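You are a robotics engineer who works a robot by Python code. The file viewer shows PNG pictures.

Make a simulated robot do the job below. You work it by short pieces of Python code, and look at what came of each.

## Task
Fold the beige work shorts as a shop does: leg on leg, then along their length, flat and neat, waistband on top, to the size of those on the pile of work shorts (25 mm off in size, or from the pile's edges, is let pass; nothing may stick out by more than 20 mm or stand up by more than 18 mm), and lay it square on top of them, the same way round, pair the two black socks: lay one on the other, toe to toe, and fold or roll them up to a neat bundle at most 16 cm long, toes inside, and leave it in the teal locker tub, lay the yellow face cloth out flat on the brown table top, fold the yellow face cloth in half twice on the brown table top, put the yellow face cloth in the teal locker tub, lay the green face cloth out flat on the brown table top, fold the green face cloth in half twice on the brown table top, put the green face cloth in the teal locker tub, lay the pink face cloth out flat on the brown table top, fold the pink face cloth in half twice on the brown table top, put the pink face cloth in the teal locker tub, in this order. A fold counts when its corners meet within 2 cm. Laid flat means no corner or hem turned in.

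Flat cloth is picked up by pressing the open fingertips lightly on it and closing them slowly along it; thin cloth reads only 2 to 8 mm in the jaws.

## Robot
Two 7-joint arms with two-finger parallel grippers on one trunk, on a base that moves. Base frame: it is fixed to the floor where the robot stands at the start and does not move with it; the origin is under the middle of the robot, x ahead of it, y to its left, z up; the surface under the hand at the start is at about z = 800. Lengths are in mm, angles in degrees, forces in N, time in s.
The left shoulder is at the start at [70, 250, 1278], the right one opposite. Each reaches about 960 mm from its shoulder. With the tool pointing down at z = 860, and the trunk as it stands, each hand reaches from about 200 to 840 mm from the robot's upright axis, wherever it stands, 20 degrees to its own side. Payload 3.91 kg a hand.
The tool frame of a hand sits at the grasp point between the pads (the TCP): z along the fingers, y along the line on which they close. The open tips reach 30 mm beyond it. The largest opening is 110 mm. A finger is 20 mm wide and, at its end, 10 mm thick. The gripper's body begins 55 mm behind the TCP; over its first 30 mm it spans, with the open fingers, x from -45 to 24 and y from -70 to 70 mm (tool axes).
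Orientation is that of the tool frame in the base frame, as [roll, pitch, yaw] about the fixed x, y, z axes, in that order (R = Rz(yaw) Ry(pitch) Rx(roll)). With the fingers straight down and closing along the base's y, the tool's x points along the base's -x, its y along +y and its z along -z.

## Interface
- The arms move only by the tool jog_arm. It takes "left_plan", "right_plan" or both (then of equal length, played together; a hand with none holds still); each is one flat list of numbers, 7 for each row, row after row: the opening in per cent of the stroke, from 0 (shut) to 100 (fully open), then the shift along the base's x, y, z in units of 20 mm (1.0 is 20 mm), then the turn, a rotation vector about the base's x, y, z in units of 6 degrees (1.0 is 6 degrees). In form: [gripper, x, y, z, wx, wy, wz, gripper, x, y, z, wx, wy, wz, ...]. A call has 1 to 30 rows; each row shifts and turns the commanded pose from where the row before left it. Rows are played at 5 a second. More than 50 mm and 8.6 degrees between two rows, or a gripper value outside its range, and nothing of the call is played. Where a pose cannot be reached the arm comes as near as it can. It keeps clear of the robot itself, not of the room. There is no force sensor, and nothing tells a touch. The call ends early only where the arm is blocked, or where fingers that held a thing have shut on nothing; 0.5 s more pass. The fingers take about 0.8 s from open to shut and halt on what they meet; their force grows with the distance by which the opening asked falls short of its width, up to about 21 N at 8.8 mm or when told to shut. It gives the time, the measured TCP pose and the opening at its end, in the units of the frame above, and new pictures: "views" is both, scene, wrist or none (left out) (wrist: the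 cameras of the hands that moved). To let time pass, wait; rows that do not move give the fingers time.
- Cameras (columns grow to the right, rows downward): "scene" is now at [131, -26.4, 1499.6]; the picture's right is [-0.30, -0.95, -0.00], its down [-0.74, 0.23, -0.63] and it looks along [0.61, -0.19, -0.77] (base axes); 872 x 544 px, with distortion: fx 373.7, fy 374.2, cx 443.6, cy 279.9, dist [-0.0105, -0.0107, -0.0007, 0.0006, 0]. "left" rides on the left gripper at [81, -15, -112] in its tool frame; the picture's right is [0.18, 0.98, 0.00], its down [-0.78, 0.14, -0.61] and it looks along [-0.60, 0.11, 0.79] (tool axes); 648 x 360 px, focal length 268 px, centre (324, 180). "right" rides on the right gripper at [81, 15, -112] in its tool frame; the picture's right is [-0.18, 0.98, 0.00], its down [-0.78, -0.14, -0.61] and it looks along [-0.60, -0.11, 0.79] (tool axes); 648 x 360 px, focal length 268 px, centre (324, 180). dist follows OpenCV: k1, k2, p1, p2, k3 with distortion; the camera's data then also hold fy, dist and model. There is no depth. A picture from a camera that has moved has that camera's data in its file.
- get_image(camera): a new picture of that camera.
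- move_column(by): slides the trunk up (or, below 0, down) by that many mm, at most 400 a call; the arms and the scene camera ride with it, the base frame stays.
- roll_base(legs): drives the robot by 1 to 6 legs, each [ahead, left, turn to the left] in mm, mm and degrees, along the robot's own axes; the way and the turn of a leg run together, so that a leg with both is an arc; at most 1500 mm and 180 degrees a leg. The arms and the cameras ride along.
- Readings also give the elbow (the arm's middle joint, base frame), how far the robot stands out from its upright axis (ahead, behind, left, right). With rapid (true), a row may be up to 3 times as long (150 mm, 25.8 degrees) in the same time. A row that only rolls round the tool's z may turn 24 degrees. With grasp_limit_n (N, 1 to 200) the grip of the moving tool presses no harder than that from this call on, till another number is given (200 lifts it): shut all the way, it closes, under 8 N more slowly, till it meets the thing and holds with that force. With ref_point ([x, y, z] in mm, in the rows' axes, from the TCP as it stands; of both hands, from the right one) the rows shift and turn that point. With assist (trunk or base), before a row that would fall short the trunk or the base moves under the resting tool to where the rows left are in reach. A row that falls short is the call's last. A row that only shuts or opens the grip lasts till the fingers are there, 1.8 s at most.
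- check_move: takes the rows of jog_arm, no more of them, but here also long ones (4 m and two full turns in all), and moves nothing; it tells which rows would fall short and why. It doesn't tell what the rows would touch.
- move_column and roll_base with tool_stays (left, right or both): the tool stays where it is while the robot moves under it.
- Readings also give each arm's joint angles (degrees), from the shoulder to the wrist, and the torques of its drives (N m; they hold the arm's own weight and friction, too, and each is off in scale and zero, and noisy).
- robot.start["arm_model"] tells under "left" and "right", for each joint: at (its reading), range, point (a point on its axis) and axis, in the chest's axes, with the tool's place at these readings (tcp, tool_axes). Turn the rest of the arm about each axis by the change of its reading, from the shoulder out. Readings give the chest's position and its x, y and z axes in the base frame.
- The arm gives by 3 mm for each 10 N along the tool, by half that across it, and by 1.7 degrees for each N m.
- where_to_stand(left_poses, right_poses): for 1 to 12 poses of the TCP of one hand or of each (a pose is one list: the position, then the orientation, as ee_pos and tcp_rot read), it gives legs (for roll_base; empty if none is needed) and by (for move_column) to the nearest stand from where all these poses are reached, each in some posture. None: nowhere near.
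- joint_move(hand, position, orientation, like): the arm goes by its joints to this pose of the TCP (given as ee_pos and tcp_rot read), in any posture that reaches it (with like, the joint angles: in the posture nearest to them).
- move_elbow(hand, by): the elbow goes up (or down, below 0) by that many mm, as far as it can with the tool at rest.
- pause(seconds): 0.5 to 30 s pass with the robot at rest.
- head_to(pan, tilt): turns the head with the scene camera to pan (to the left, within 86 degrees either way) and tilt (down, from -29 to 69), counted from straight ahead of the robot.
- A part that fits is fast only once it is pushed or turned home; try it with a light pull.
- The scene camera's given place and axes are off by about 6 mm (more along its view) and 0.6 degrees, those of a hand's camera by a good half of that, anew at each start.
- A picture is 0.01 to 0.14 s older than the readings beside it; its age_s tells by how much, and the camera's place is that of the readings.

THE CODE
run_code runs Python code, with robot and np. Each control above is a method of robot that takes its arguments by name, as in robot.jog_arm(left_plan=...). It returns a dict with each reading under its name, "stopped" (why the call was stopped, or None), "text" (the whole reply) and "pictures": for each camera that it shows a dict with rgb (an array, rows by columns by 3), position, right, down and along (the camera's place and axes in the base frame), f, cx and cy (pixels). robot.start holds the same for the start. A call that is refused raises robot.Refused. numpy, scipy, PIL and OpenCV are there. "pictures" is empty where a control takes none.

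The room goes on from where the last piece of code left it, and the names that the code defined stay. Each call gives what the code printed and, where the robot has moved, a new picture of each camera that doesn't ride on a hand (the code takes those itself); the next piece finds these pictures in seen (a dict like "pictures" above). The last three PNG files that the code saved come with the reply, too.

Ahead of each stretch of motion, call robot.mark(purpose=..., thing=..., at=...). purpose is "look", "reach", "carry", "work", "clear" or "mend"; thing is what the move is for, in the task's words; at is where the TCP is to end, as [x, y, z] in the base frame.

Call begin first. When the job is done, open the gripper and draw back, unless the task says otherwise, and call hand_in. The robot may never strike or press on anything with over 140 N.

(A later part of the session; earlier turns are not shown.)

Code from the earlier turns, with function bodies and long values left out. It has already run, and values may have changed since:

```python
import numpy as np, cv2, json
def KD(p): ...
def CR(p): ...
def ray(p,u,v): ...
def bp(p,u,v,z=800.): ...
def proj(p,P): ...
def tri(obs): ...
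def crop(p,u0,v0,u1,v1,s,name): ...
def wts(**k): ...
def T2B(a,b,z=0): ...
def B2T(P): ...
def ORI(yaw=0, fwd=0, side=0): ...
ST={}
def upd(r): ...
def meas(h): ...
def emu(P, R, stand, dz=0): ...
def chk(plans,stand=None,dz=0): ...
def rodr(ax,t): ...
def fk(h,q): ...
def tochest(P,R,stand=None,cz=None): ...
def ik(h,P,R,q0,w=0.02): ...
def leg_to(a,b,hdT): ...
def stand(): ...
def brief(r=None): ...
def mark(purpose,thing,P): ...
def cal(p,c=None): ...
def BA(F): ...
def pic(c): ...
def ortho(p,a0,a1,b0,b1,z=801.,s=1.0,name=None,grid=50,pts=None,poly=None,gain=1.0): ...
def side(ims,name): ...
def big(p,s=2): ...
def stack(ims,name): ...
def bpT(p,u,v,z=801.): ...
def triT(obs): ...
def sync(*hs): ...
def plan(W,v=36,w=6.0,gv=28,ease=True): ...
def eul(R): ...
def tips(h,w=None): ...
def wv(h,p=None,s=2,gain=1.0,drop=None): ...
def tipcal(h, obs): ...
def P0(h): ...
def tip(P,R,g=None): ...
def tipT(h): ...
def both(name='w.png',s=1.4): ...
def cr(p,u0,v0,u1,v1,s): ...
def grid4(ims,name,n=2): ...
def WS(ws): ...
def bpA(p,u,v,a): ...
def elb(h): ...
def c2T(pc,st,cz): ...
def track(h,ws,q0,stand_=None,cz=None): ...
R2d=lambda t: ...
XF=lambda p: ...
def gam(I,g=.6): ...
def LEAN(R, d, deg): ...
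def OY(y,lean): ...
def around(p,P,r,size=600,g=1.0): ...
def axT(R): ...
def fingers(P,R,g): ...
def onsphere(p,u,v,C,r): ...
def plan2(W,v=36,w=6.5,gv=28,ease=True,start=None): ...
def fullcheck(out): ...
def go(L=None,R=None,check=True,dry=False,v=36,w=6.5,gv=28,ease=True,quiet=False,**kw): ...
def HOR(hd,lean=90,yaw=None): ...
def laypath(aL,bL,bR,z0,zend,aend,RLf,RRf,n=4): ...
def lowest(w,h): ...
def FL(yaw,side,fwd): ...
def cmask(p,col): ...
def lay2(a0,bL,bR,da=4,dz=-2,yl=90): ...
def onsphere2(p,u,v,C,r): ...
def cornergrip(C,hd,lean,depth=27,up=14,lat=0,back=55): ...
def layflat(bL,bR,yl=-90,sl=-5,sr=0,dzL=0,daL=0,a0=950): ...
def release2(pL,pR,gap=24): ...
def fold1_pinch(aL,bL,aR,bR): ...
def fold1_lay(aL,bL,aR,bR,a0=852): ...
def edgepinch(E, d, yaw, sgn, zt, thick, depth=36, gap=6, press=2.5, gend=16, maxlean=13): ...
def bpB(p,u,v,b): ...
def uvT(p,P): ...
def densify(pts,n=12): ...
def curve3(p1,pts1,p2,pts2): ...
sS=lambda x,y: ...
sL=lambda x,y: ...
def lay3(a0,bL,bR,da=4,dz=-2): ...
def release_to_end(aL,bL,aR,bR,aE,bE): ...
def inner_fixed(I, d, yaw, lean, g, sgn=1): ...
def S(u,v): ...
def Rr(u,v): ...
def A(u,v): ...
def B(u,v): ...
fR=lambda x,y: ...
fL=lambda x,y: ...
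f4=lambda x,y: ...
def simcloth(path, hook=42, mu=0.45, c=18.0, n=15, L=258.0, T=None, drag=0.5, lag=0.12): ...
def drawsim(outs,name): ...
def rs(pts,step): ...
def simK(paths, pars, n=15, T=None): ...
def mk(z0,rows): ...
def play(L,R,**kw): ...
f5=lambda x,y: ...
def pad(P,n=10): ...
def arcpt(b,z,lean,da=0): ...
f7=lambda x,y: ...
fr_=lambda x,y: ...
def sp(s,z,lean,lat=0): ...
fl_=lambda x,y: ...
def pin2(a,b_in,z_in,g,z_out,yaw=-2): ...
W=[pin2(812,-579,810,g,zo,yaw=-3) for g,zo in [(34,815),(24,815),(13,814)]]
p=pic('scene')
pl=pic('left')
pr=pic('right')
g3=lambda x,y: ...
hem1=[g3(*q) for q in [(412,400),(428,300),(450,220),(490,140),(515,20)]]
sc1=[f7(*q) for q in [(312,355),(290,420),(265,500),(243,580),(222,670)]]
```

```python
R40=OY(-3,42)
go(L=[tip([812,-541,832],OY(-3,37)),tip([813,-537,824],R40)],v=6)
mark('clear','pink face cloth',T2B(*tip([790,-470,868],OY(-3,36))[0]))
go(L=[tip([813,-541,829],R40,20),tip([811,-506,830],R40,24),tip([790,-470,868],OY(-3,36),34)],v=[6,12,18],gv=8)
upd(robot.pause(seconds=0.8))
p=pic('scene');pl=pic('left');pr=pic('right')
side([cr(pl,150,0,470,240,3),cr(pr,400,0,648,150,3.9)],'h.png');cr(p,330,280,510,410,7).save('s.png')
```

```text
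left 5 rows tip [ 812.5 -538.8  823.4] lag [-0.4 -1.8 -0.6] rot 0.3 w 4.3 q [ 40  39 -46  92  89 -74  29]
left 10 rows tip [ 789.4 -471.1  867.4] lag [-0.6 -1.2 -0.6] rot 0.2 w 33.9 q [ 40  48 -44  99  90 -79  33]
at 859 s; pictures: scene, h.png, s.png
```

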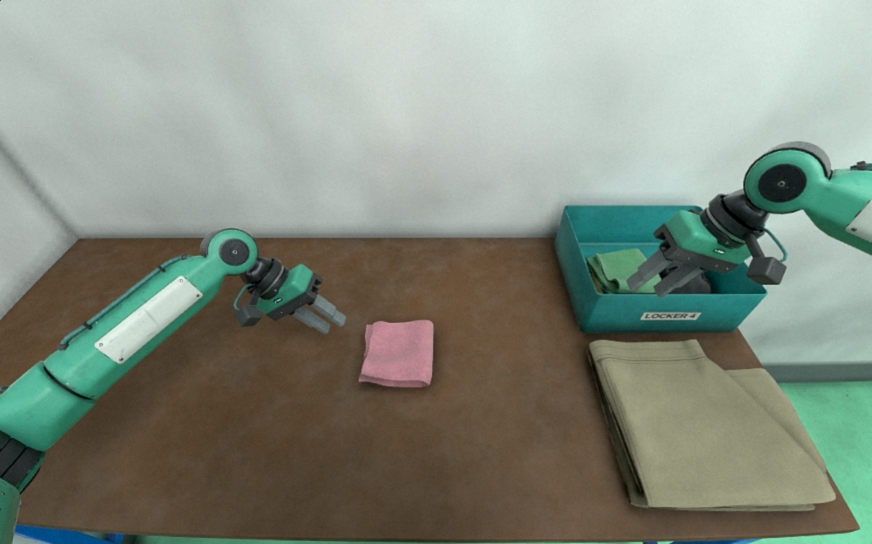

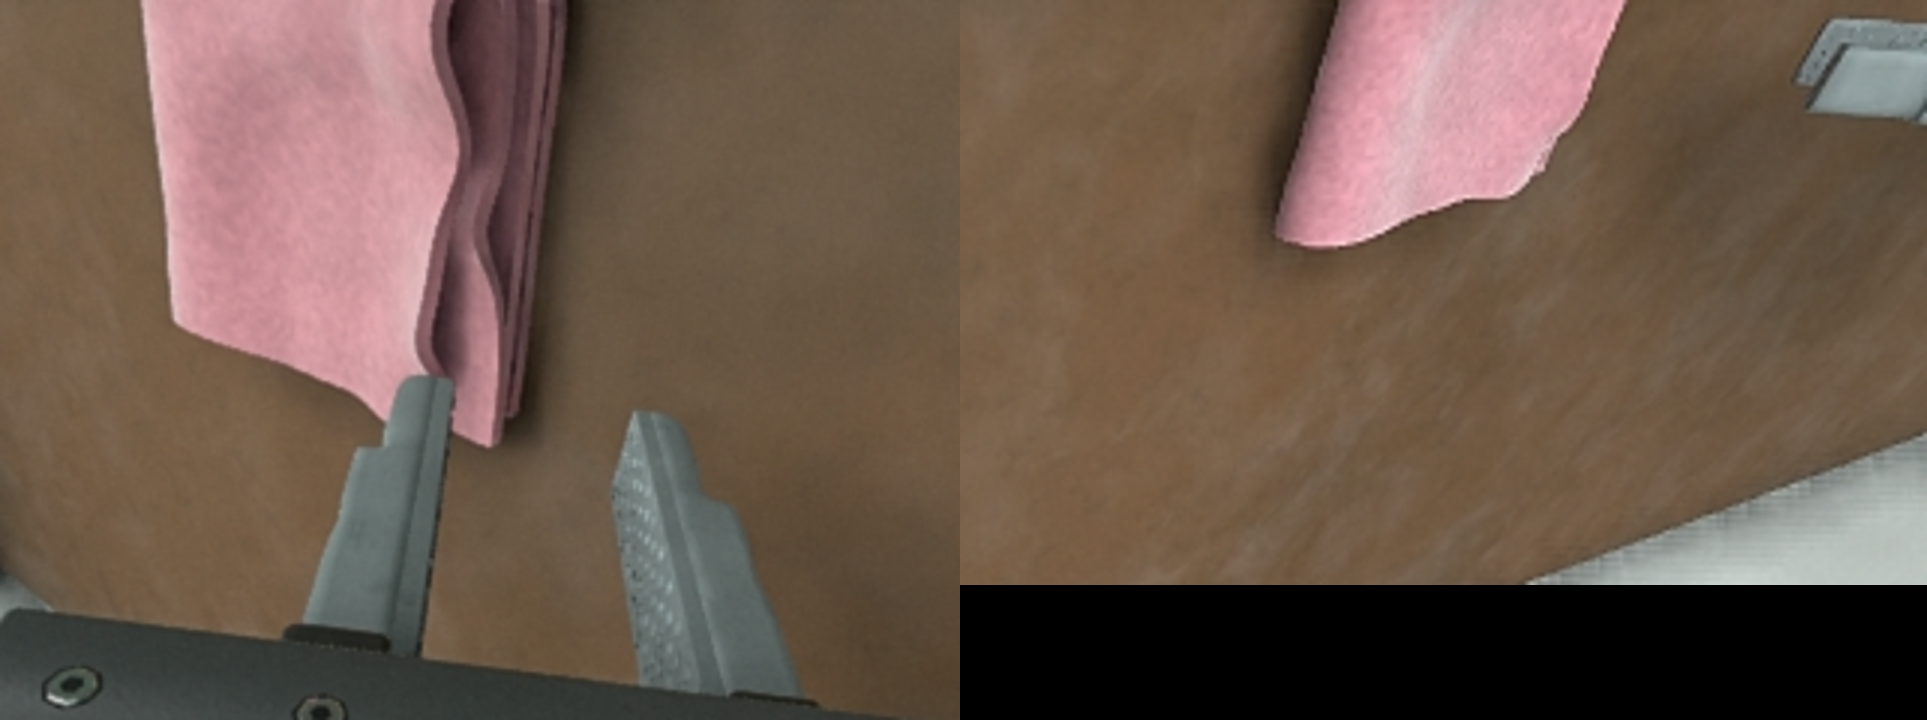

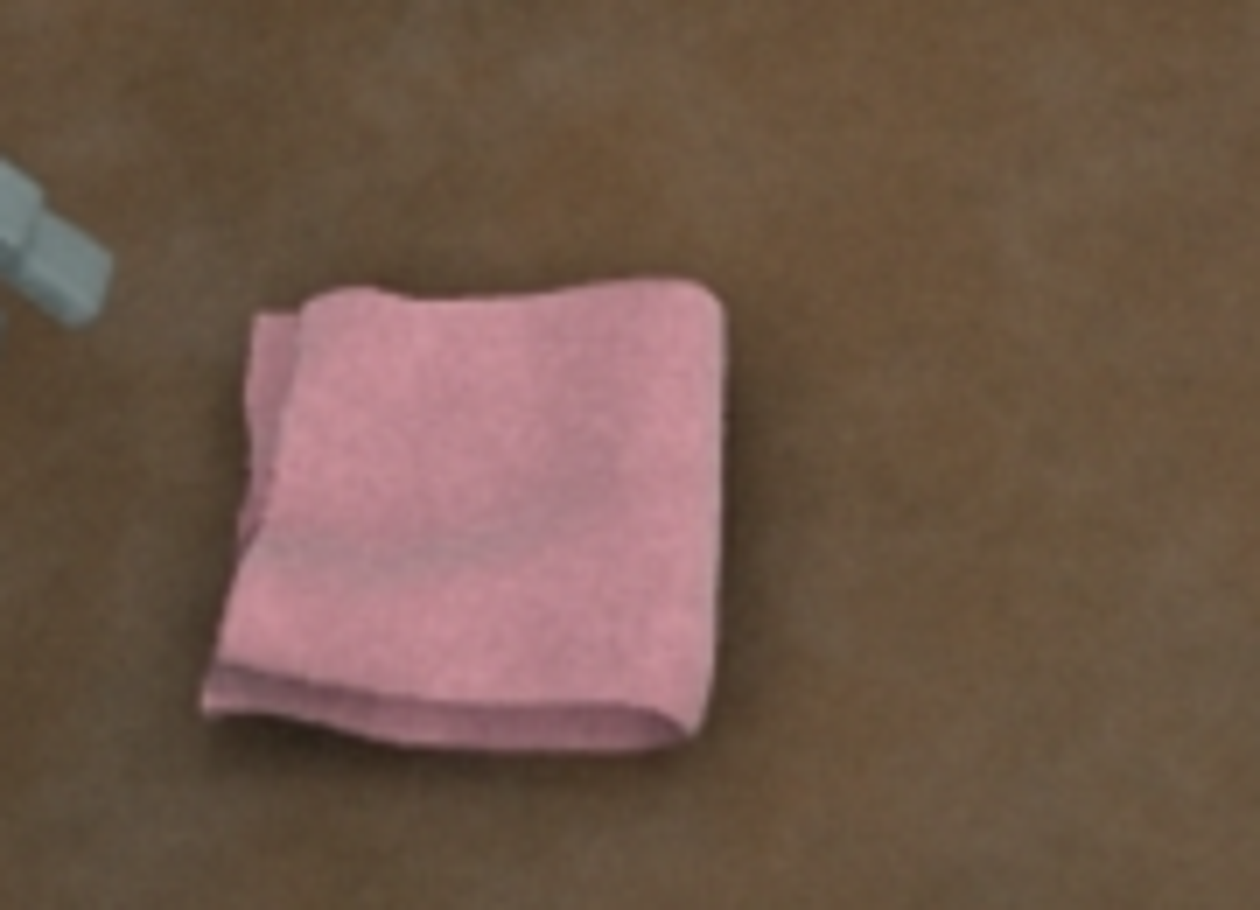

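```python
print('T2',triT([(p,*f7(253,314)),(pl,*fl_(492,446))]))
print('B',bpT(pl,*fl_(506,416),809),bpT(pl,*fl_(516,414),805))
for s_,r_ in [((345,288),(1508,197)),((303,303),(1530,178)),((303,303),(1522,187)),((320,293),(1515,193))]: print('T1?',triT([(p,*f7(*s_)),(pr,*fr_(*r_))]))
hem1=[fl_(*q) for q in [(424,365),(417,335),(425,270),(445,200),(455,150),(440,80),(430,20)]]
sc1=[f7(*q) for q in [(320,293),(303,303),(295,370),(280,450),(265,520),(240,570),(222,650)]]
for r in curve3(pl,hem1,p,sc1): print('T1',r)
side([cr(p,358,312,398,342,18),cr(pr,520,25,570,62,14.5)],'h.png');cr(pl,265,100,335,160,14).save('s.png')
```

```text
T2 (array([ 829.7, -516.9,  814.1]), array([0.4, 0.4]))
B [ 821.8 -517.   809. ] [ 822.1 -516.1  805. ]
T1? (array([ 835.7, -543.3,  812.3]), array([3.5, 3.5]))
T1? (array([ 831.5, -531.2,  810.2]), array([3.8, 3.8]))
T1? (array([ 835. , -530.2,  807.1]), array([2.8, 2.8]))
T1? (array([ 836.4, -535.4,  809.1]), array([3.4, 3.4]))
T1 (array([ 807.3, -534.7,  827. ]), array([0.2, 0.2]))
T1 (array([ 798. , -535.6,  829.6]), array([0., 0.]))
T1 (array([ 780.5, -535.1,  828.8]), array([0.1, 0.1]))
T1 (array([ 763.3, -533.5,  824.9]), array([0., 0.]))
T1 (array([ 751.6, -532.4,  823.9]), array([0.1, 0.1]))
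T1 (array([ 736.9, -531.7,  832.3]), array([0.3, 0.3]))
T1 (array([ 725.5, -531.4,  837. ]), array([0.1, 0.1]))
at 859 s; pictures: h.png, s.png
```

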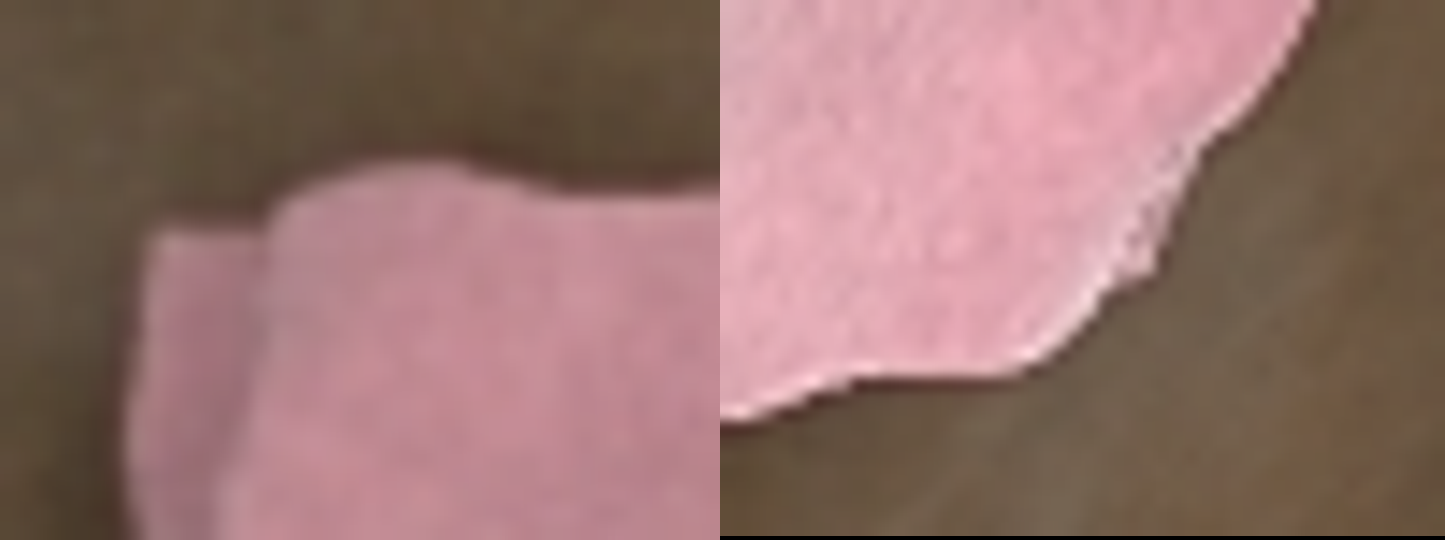

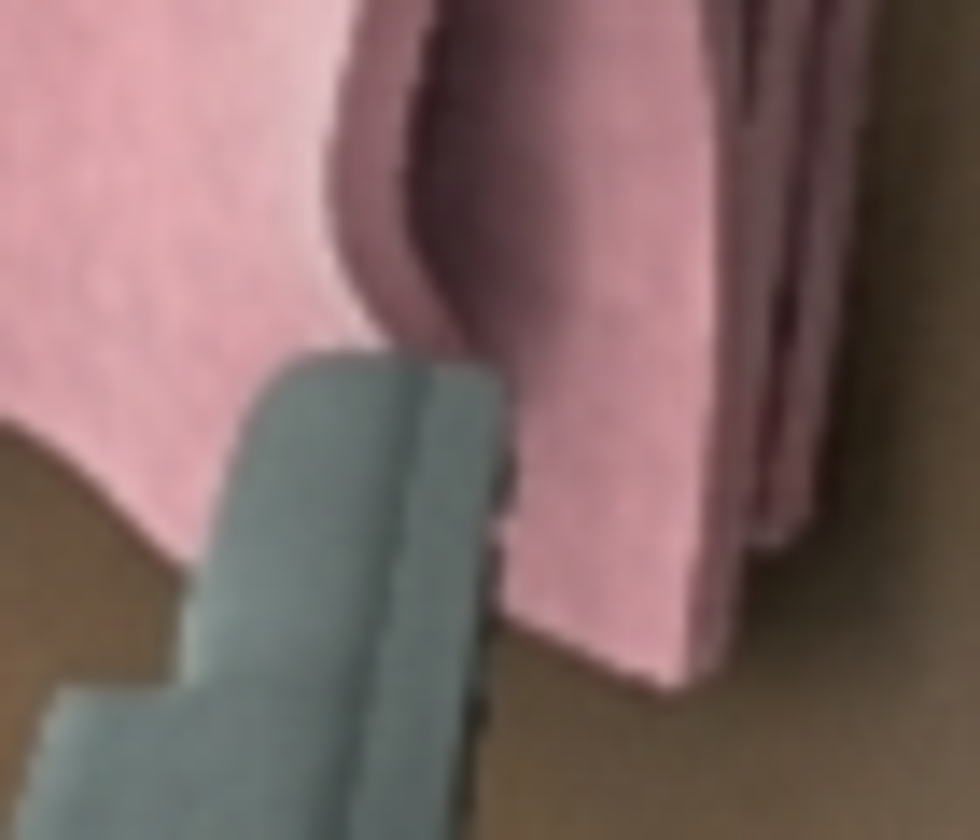

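```python
pl0=pl
mark('clear','pink face cloth',T2B(*tip([835,-452,880],OY(-3,36))[0]))
go(L=[tip([835,-452,880],OY(-3,36),34)],v=20)
p=pic('scene');pl=pic('left');pr=pic('right')
u0,v0=(uvT(pl,(826,-528,815))-[40,35]).astype(int); print(u0,v0)
side([cr(pl,u0,v0,u0+80,v0+70,12),cr(p,358,312,398,342,20)],'h.png')
```

```text
left 4 rows tip [ 834.  -453.7  879.4] lag [-0.9 -1.7 -0.7] rot 0.2 w 33.9 q [ 45  45 -44  90  92 -83  28]
261 46
at 860 s; pictures: scene, h.png
```

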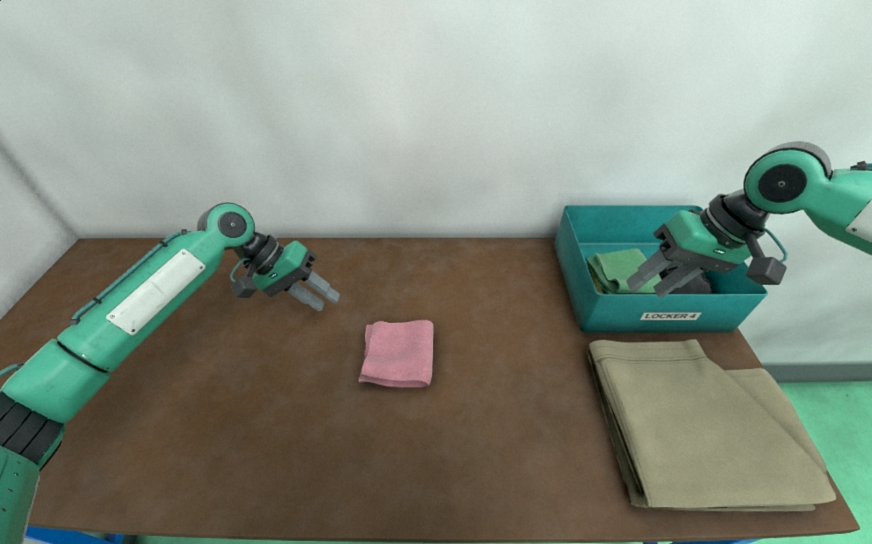

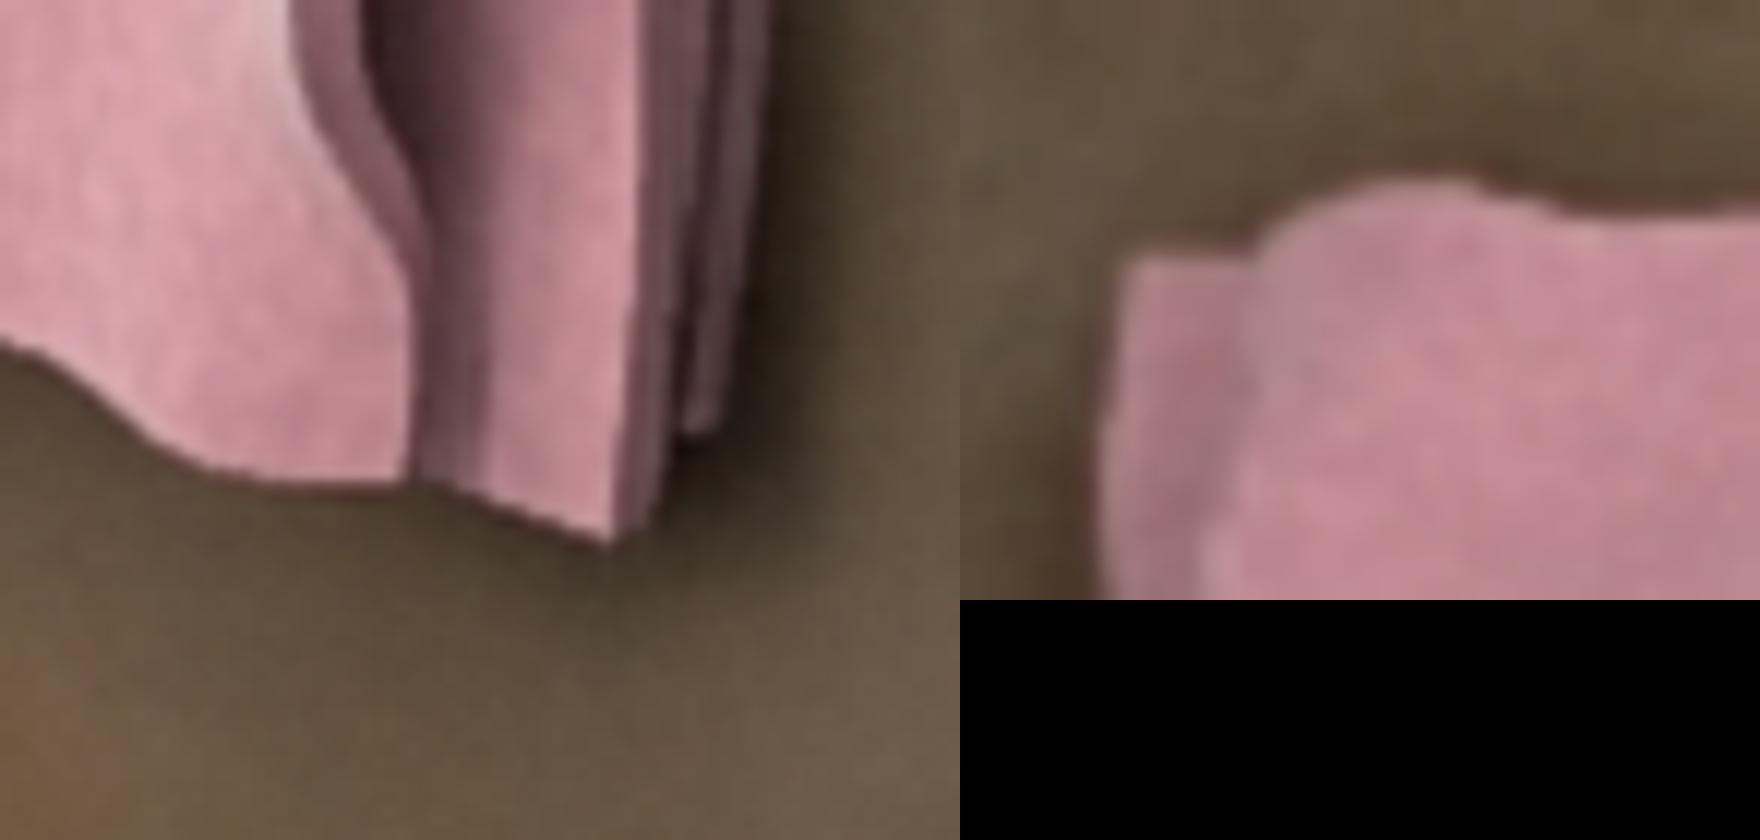

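```python
c12=lambda x,y:(u0+x/12,v0+y/12); s20=lambda x,y:(358+(x-960)/20,312+y/20)
print('T1',triT([(pl,*c12(405,482)),(p,*s20(1255,250))]),[bpT(pl,*c12(405,482),z) for z in (817,819,821)])
print('T2',triT([(pl,*c12(612,546)),(p,*s20(1130,256))]),triT([(pl,*c12(612,546)),(pl0,265+672/14,100+690/14)]))
print('B1 lower corner',triT([(pl,*c12(718,425)),(pl0,265+810/14,100+530/14)]),bpT(pl,*c12(718,425),801),bpT(pl,*c12(690,435),805))
print('B2',bpT(pl,*c12(660,470),807))
big(pl,2.5).save('h.png')
```

```text
T1 (array([ 828.7, -531.6,  818.5]), array([1.6, 1.6])) [array([ 830.9, -534. ,  817. ]), array([ 830.1, -532.4,  819. ]), array([ 829.4, -530.7,  821. ])]
T2 (array([ 830.9, -517.4,  813.1]), array([0.6, 0.6])) (array([ 831.7, -518.3,  813.1]), array([0.4, 0.4]))
B1 lower corner (array([ 825.6, -519.6,  798.5]), array([0.2, 0.2])) [ 824.8 -518.2  801. ] [ 824.9 -517.8  805. ]
B2 [ 827.3 -518.7  807. ]
at 860 s; pictures: h.png
```

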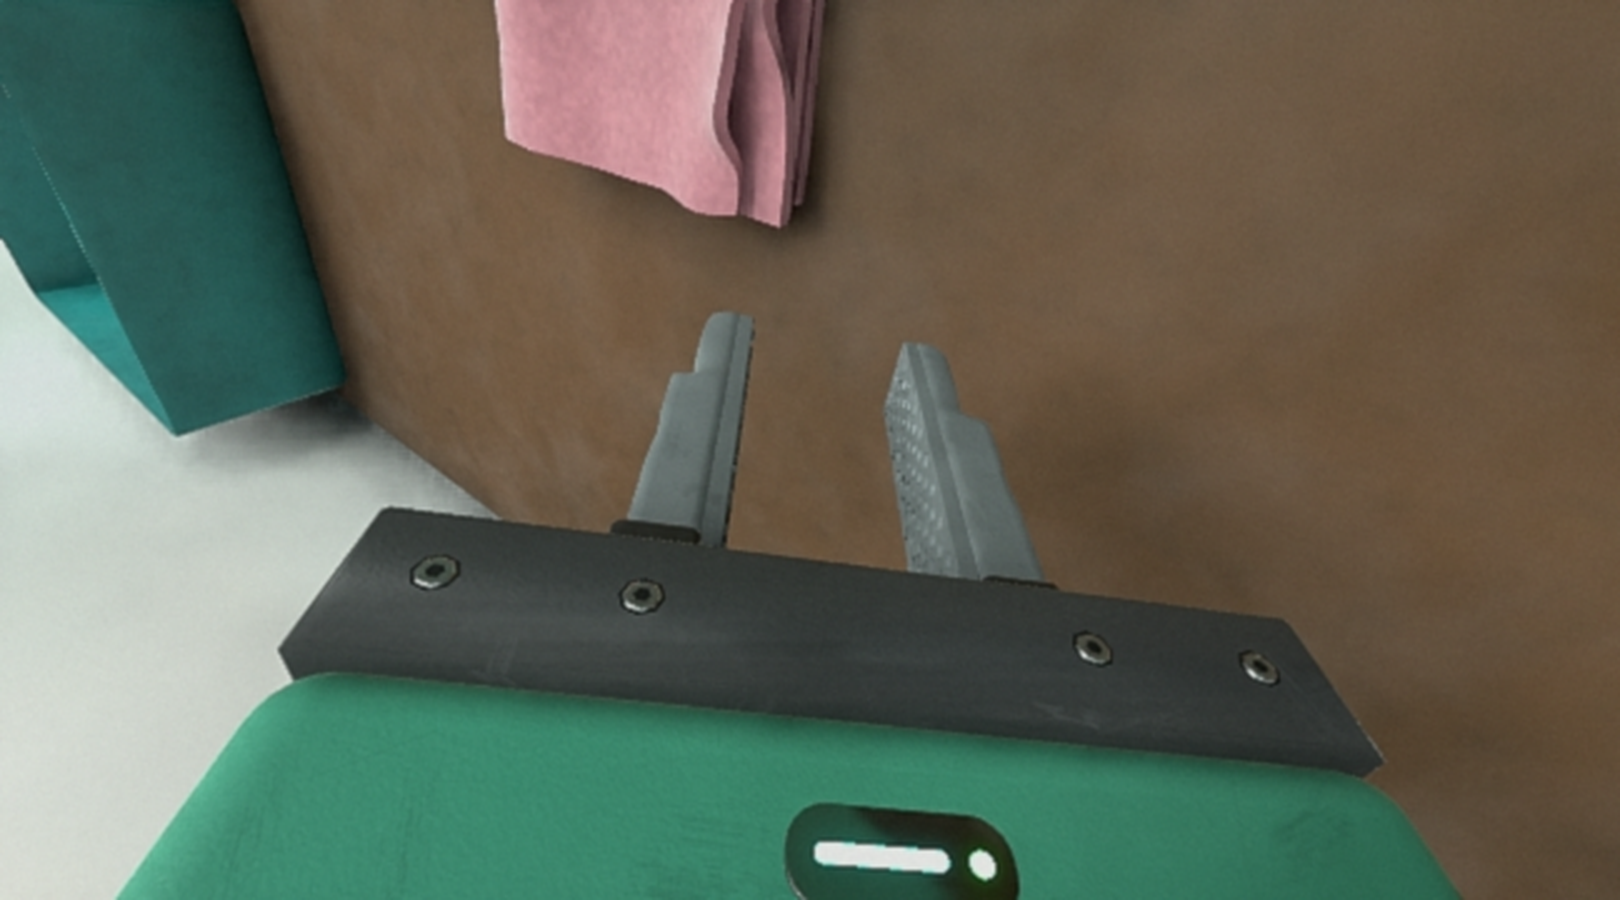

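```python
print('spine',[bpT(p,*f7(*q),814) for q in [(724,320),(722,450),(718,600),(706,715)]])
mark('reach','pink face cloth',T2B(*tip([782,-641,868],OY(0,-11))[0]))
go(L=[tip([790,-425,925],OY(-2,28),40),tip([720,-385,975],LEAN(OY(0,18),(1,0),10),60)],R=[tip([775,-790,945],OY(2,-15),44),tip([782,-641,868],OY(0,-11),44)],v=36)
p=pic('scene');pr=pic('right')
big(pr,2.5).save('h.png')
```

```text
spine [array([ 826.9, -654.6,  814. ]), array([ 781.9, -654.9,  814. ]), array([ 734.3, -654.8,  814. ]), array([ 700.5, -652.4,  814. ])]
left 13 rows tip [ 719.5 -386.3  974.9] lag [-0.4 -1.2 -0.1] rot 0.3 w 60.8 q [ 45  67 -40 123  85 -85  47]
right 13 rows tip [ 782.2 -642.1  867.9] lag [ 0.2 -1.2 -0.1] rot 0.2 w 44.1 q [ 83  19 -98  94  85 -70  76]
at 864 s; pictures: scene, h.png
```

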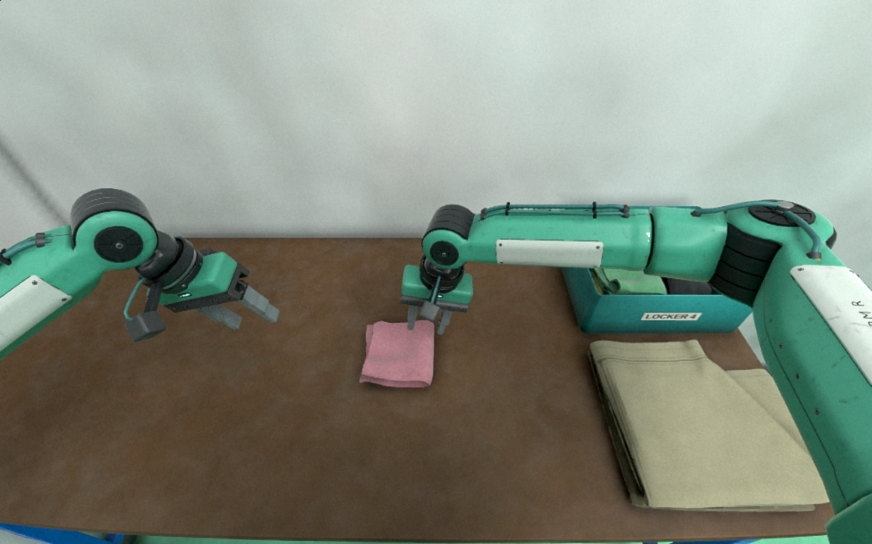

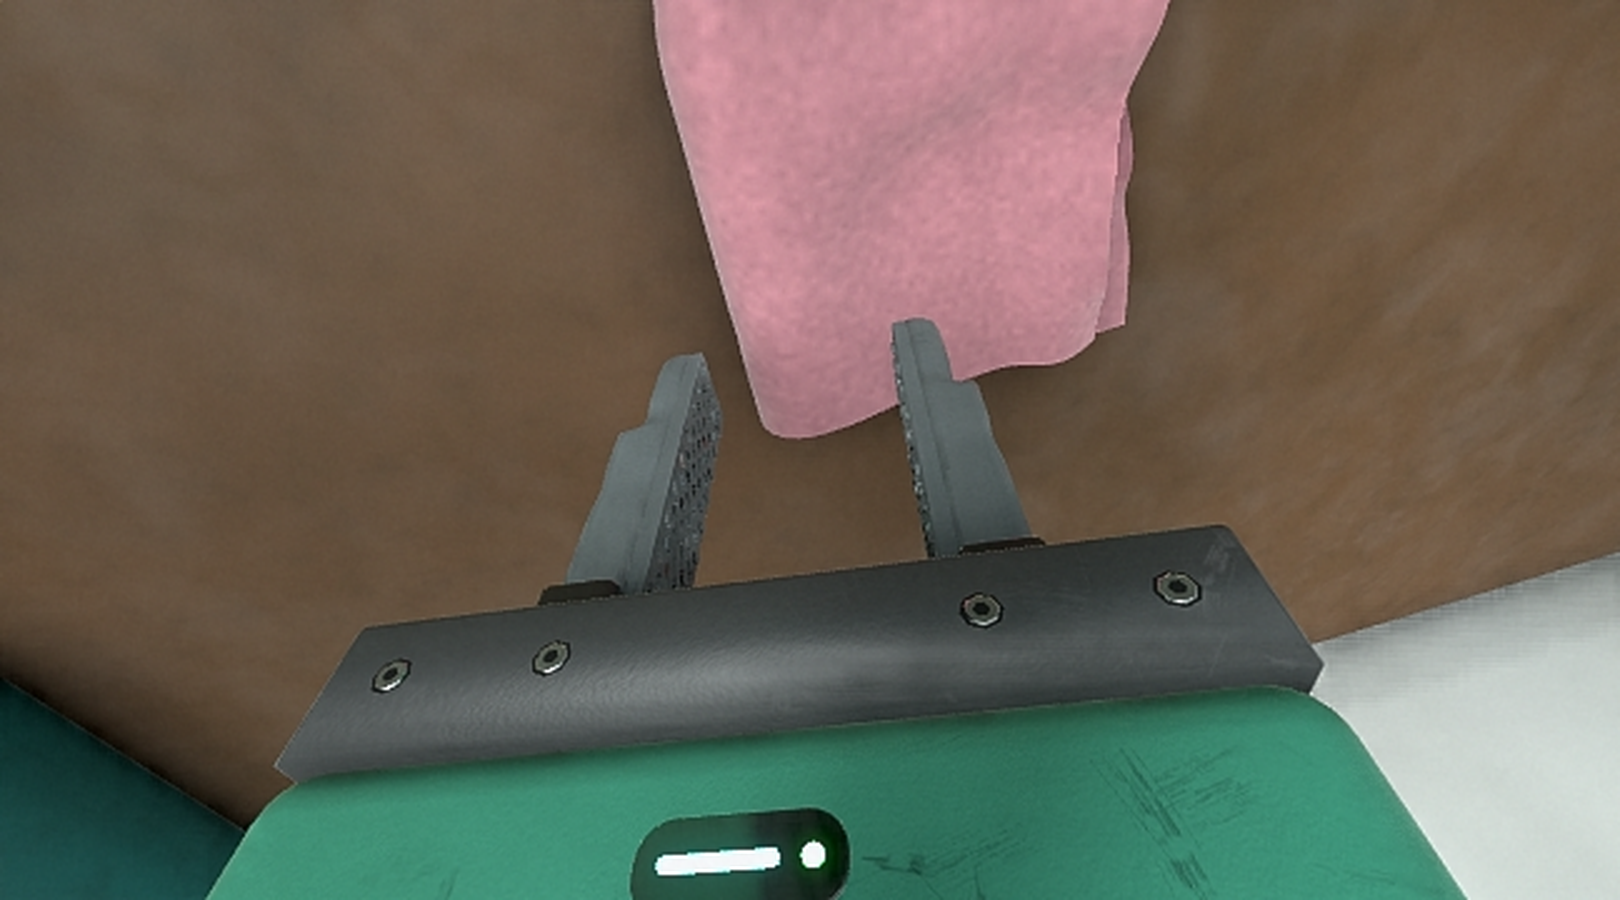

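```python
print([bpT(pr,x/2.5,y/2.5,812) for x,y in [(760,420),(725,290),(680,140)]])
W=edgepinch([783,-656],[0,1],0,+1,799.5,10,depth=36,gap=8,press=1.5,gend=14,maxlean=22)
for w in W: print(fingers(*w))
mark('reach','pink face cloth',T2B(*tip(*W[-1])[0]))
go(R=[tip(np.array(W[0][0])+[0,0,26],W[0][1],W[0][2]),tip(*W[0])],v=[18,7])
go(R=[tip(*W[1]),tip(*W[2]),(None,None,0)],v=6,gv=5,ease=False)
p=pic('scene');pl=pic('left');pr=pic('right')
both('h.png')
```

```text
[array([ 828.8, -656.9,  812. ]), array([ 779.6, -656.3,  812. ]), array([ 735.9, -656.9,  812. ])]
(array([ 783. , -668.5,  798. ]), array([ 783. , -615.5,  807.8]))
(array([ 783. , -653.4,  798. ]), array([ 783. , -615.6,  807.7]))
(array([ 783. , -638.1,  798. ]), array([ 783. , -615.9,  807. ]))
right 8 rows tip [ 782.8 -643.3  804.8] lag [-0.2 -1.4  1.9] rot 0.2 w 44.1 q [  78   17 -101   90   81  -66   75]
right 7 rows tip [ 783.9 -628.9  805.9] lag [ 0.7 -1.9  3.4] rot 0.4 w 12.5 q [ 75  21 -98  92  82 -56  71]
at 868 s; pictures: scene, h.png
```

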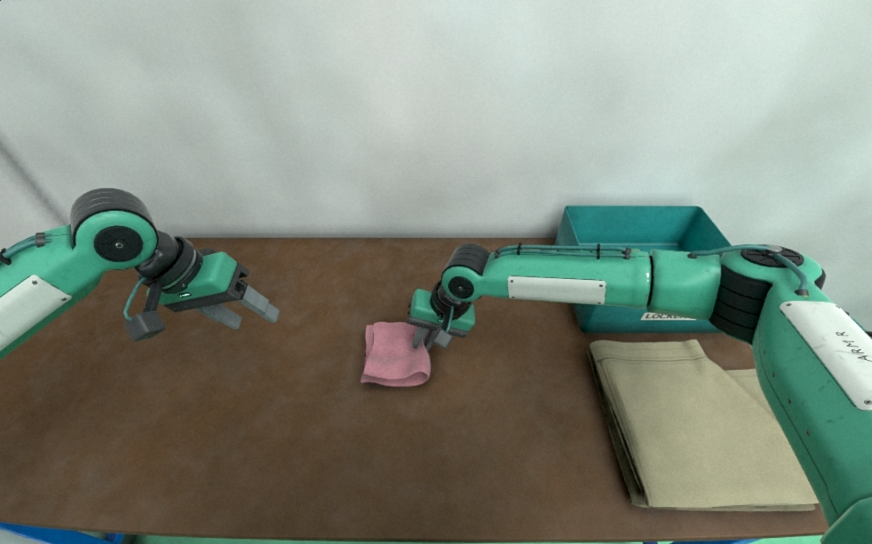

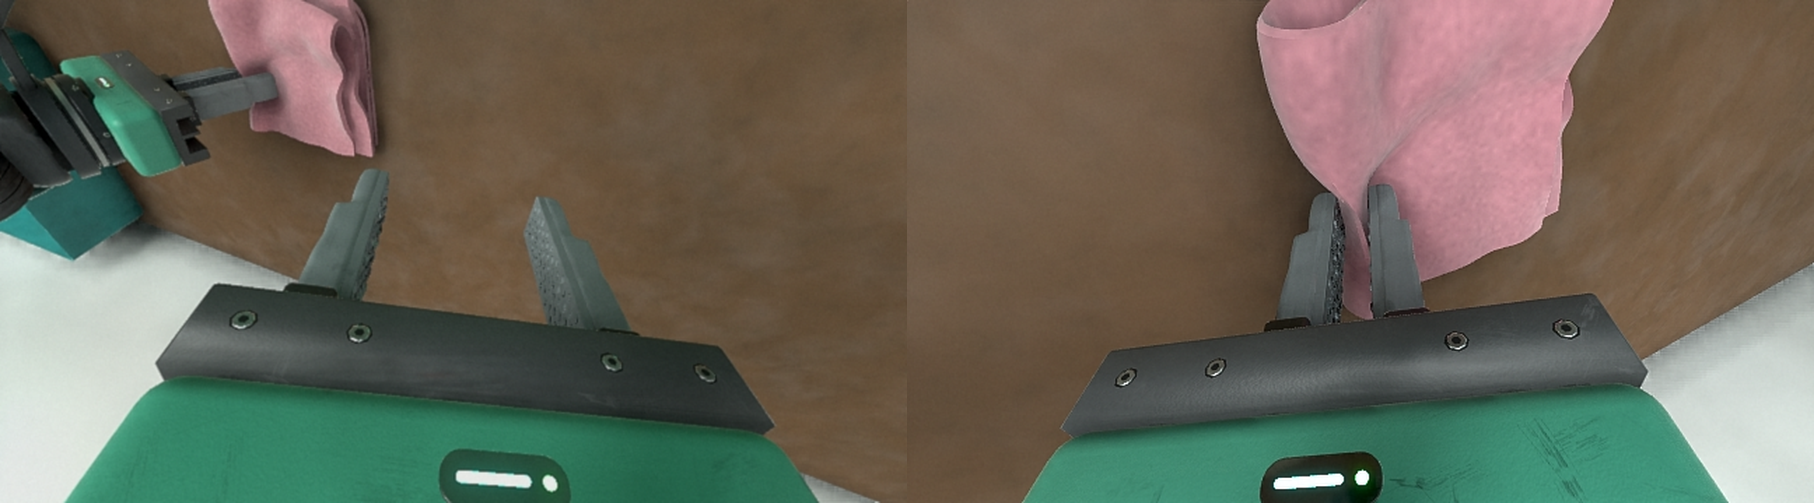

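```python
pth=[([783,-617,850],-21),([785,-608,928],-18),([832,-720,1035],-16),([925,-915,1085],-16),([972,-1016,1065],-18),([975,-1030,1025],-20)]
mark('carry','pink face cloth',T2B(*tip(pth[-1][0],OY(0,-20))[0]))
go(R=[tip(P_,OY(0,l)) for P_,l in pth],v=[14,22,32,34,28,16])
upd(robot.pause(seconds=0.6))
print(ST['right_gripper_width'])
p=pic('scene');pr=pic('right')
big(pr,2.2).save('h.png');cr(p,540,130,790,340,5).save('s.png')
```

```text
right 28 rows tip [  974.9 -1031.3  1024.8] lag [-0.  -1.1 -0.2] rot 0.4 w 10.1 q [ 90  41 -84  55 106 -90  14]
10.1
at 875 s; pictures: scene, h.png, s.png
```

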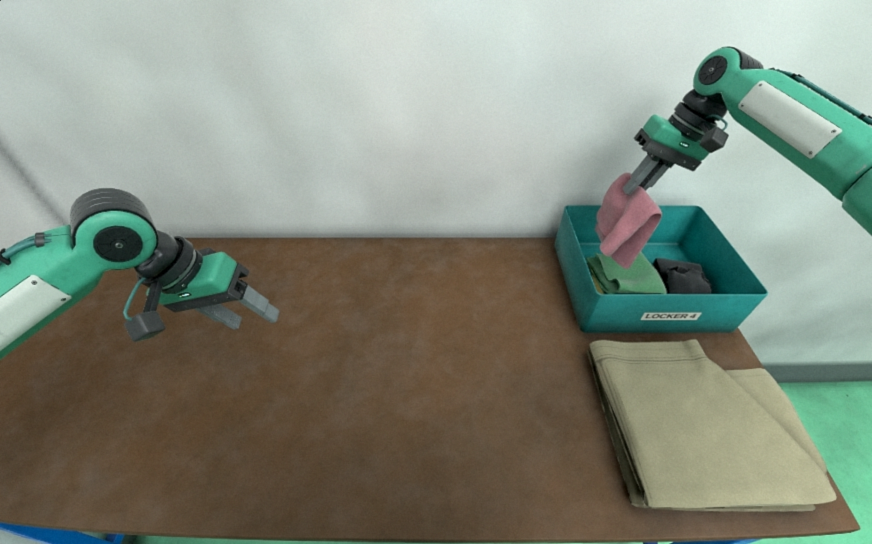

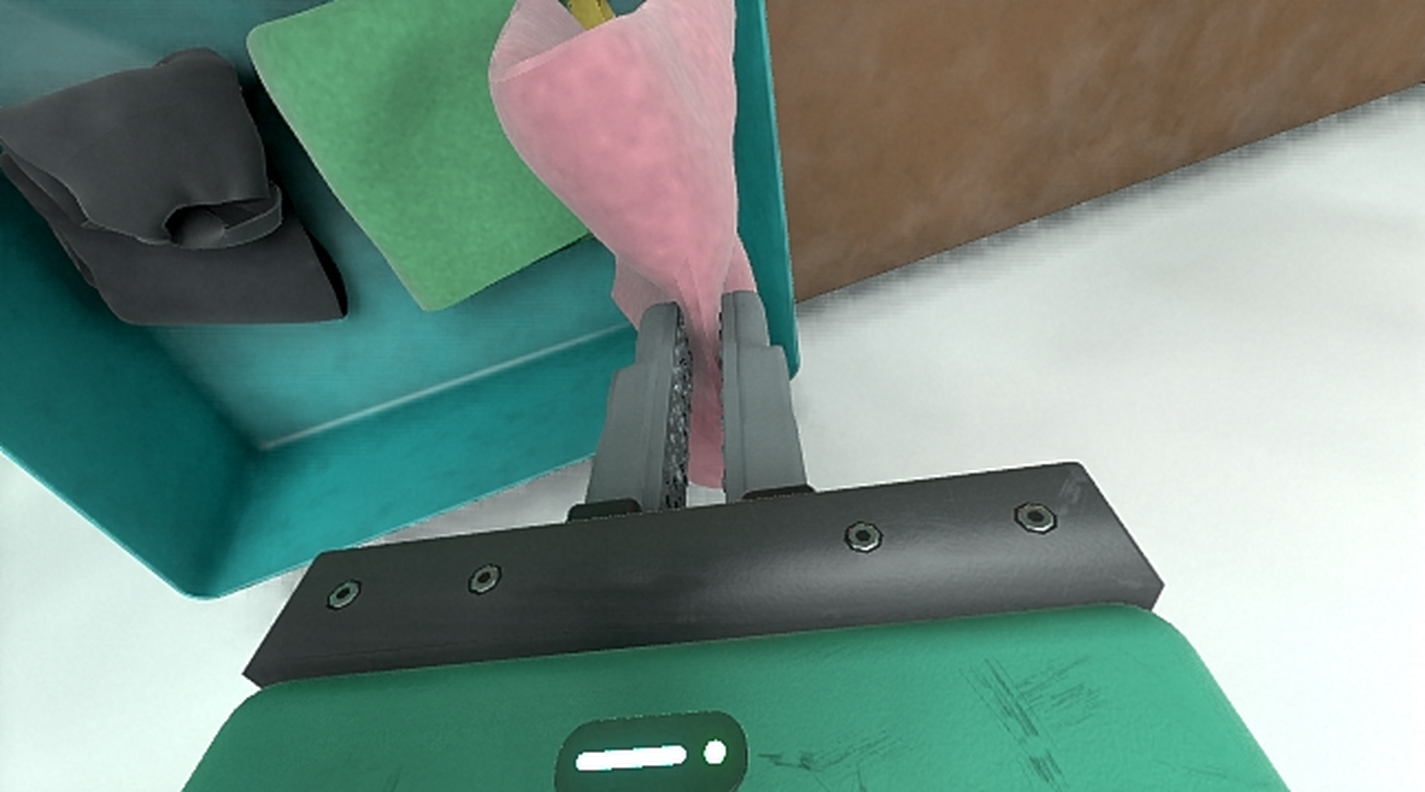

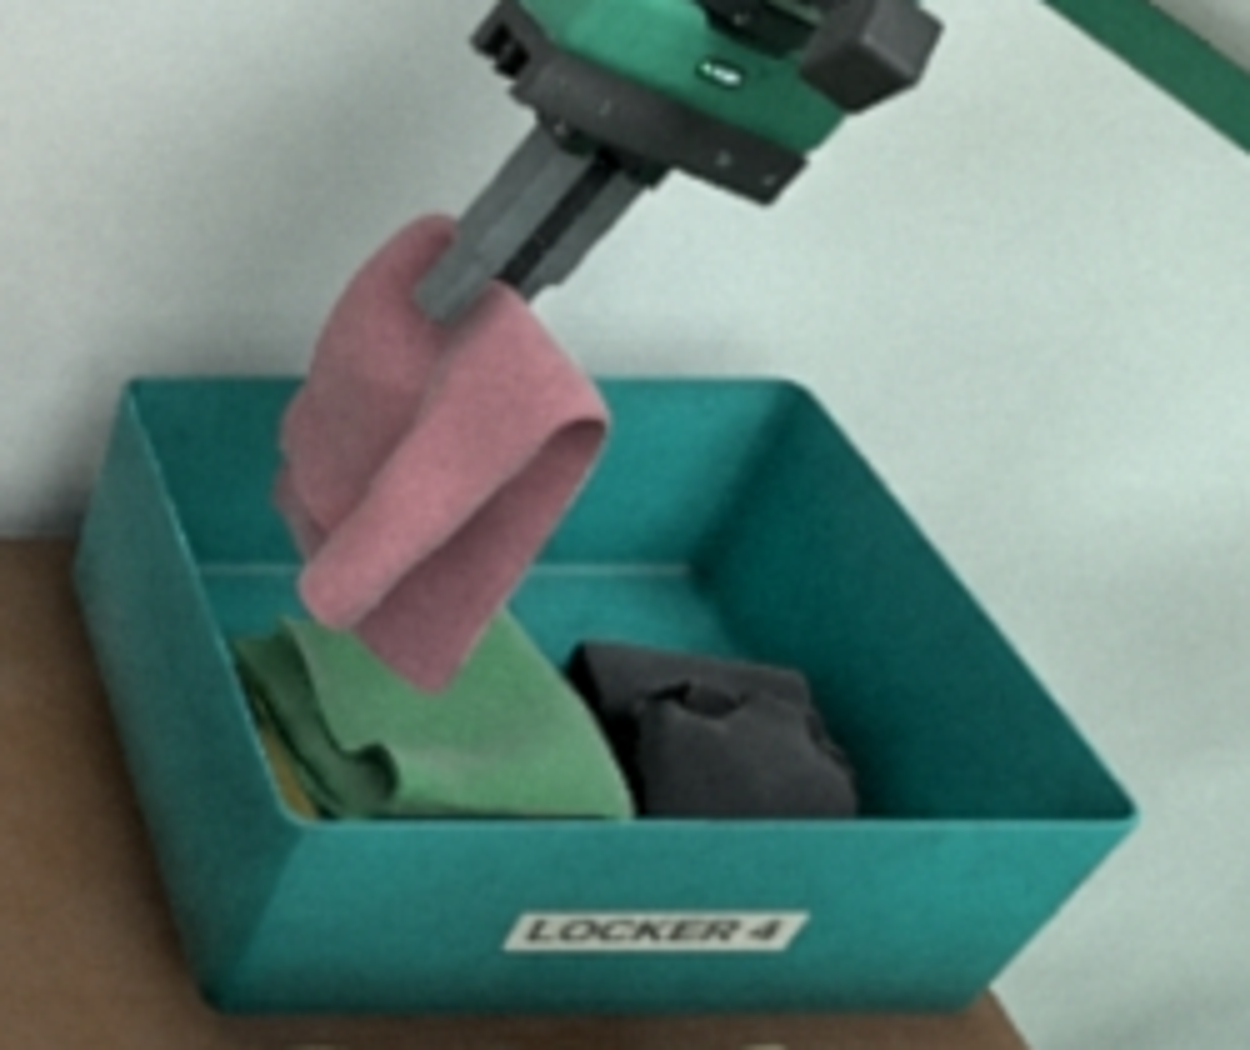

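```python
s5=lambda x,y:(540+x/5,130+y/5); r22=lambda x,y:(x/2.2,y/2.2)
print('green spine near',triT([(p,*s5(630,812)),(pr,*r22(252,40))]))
for r in curve3(p,[s5(520,620),s5(560,685),s5(600,745)],pr,[r22(430,310),r22(375,240),r22(310,150),r22(252,50)]): print('green spine',r)
print('pink spine near',triT([(p,*s5(606,420)),(pr,*r22(493,75))]))
for a in (890,900,910,920): print(a,'Bn',bpA(p,*s5(437,692),a),'Tn',bpA(p,*s5(335,628),a))
for a in (1010,1025,1040): print(a,'far',bpA(p,*s5(280,440),a),bpA(p,*s5(275,495),a))
for z in (900,915,930): print(z,'B far',bpT(pr,*r22(612,293),z),'T far',bpT(pr,*r22(755,285),z))
```

```text
green spine near (array([  890. , -1144.6,   842.4]), array([1.8, 1.8]))
green spine (array([ 1003.7, -1135.8,   848.4]), array([0., 0.]))
green spine (array([  967.5, -1143.3,   841.9]), array([0.3, 0.3]))
green spine (array([  931.7, -1148.1,   840.1]), array([0.5, 0.5]))
pink spine near (array([  904.6, -1061.2,  1032.3]), array([1.8, 1.8]))
890 Bn [  890.  -1035.8   913.8] Tn [ 890.  -985.1  947.9]
900 Bn [  900.  -1042.7   904. ] Tn [ 900.  -990.9  938.7]
910 Bn [  910.  -1049.5   894.2] Tn [ 910.  -996.8  929.6]
920 Bn [  920.  -1056.3   884.4] Tn [  920.  -1002.7   920.4]
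1010 far [1010.  -998.5  945.8] [ 1010.  -1004.9   916.3]
1025 far [ 1025.  -1006.    934.6] [ 1025.  -1012.5   904.4]
1040 far [ 1040.  -1013.5   923.4] [ 1040.  -1020.1   892.5]
900 B far [ 1013.3 -1044.7   900. ] T far [1033.8 -973.2  900. ]
915 B far [ 1006.4 -1045.8   915. ] T far [1025.7 -978.4  915. ]
930 B far [  999.4 -1046.8   930. ] T far [1017.5 -983.5  930. ]
at 875 s; pictures: none, as the robot has not moved
```

```python
pth=[(-1016,998,-25),(-1011,978,-29),(-1046,971,-33),(-1086,953,-36),(-1113,921,-32),(-1128,886,-24),(-1130,864,-16)]
Rw=[tip([973,b,z],OY(0,l)) for b,z,l in pth]
print([lowest(w,'right') for w in Rw[-2:]])
mark('carry','pink face cloth',T2B(*Rw[-1][0]))
go(R=Rw,v=[16,12,18,18,18,16,10])
p=pic('scene');pr=pic('right')
big(pr,2.2).save('h.png');cr(p,540,150,790,340,5).save('s.png')
```

```text
[{'body': np.float64(938.4), 'tip': np.float64(881.1), 'cam': np.float64(1006.5)}, {'body': np.float64(928.6), 'tip': np.float64(860.7), 'cam': np.float64(991.8)}]
right 19 rows tip [  973.1 -1132.    863.8] lag [-0.1 -2.  -0.2] rot 0.3 w 9.8 q [ 79  41 -87  41 104 -81  -3]
at 880 s; pictures: scene, h.png, s.png
```

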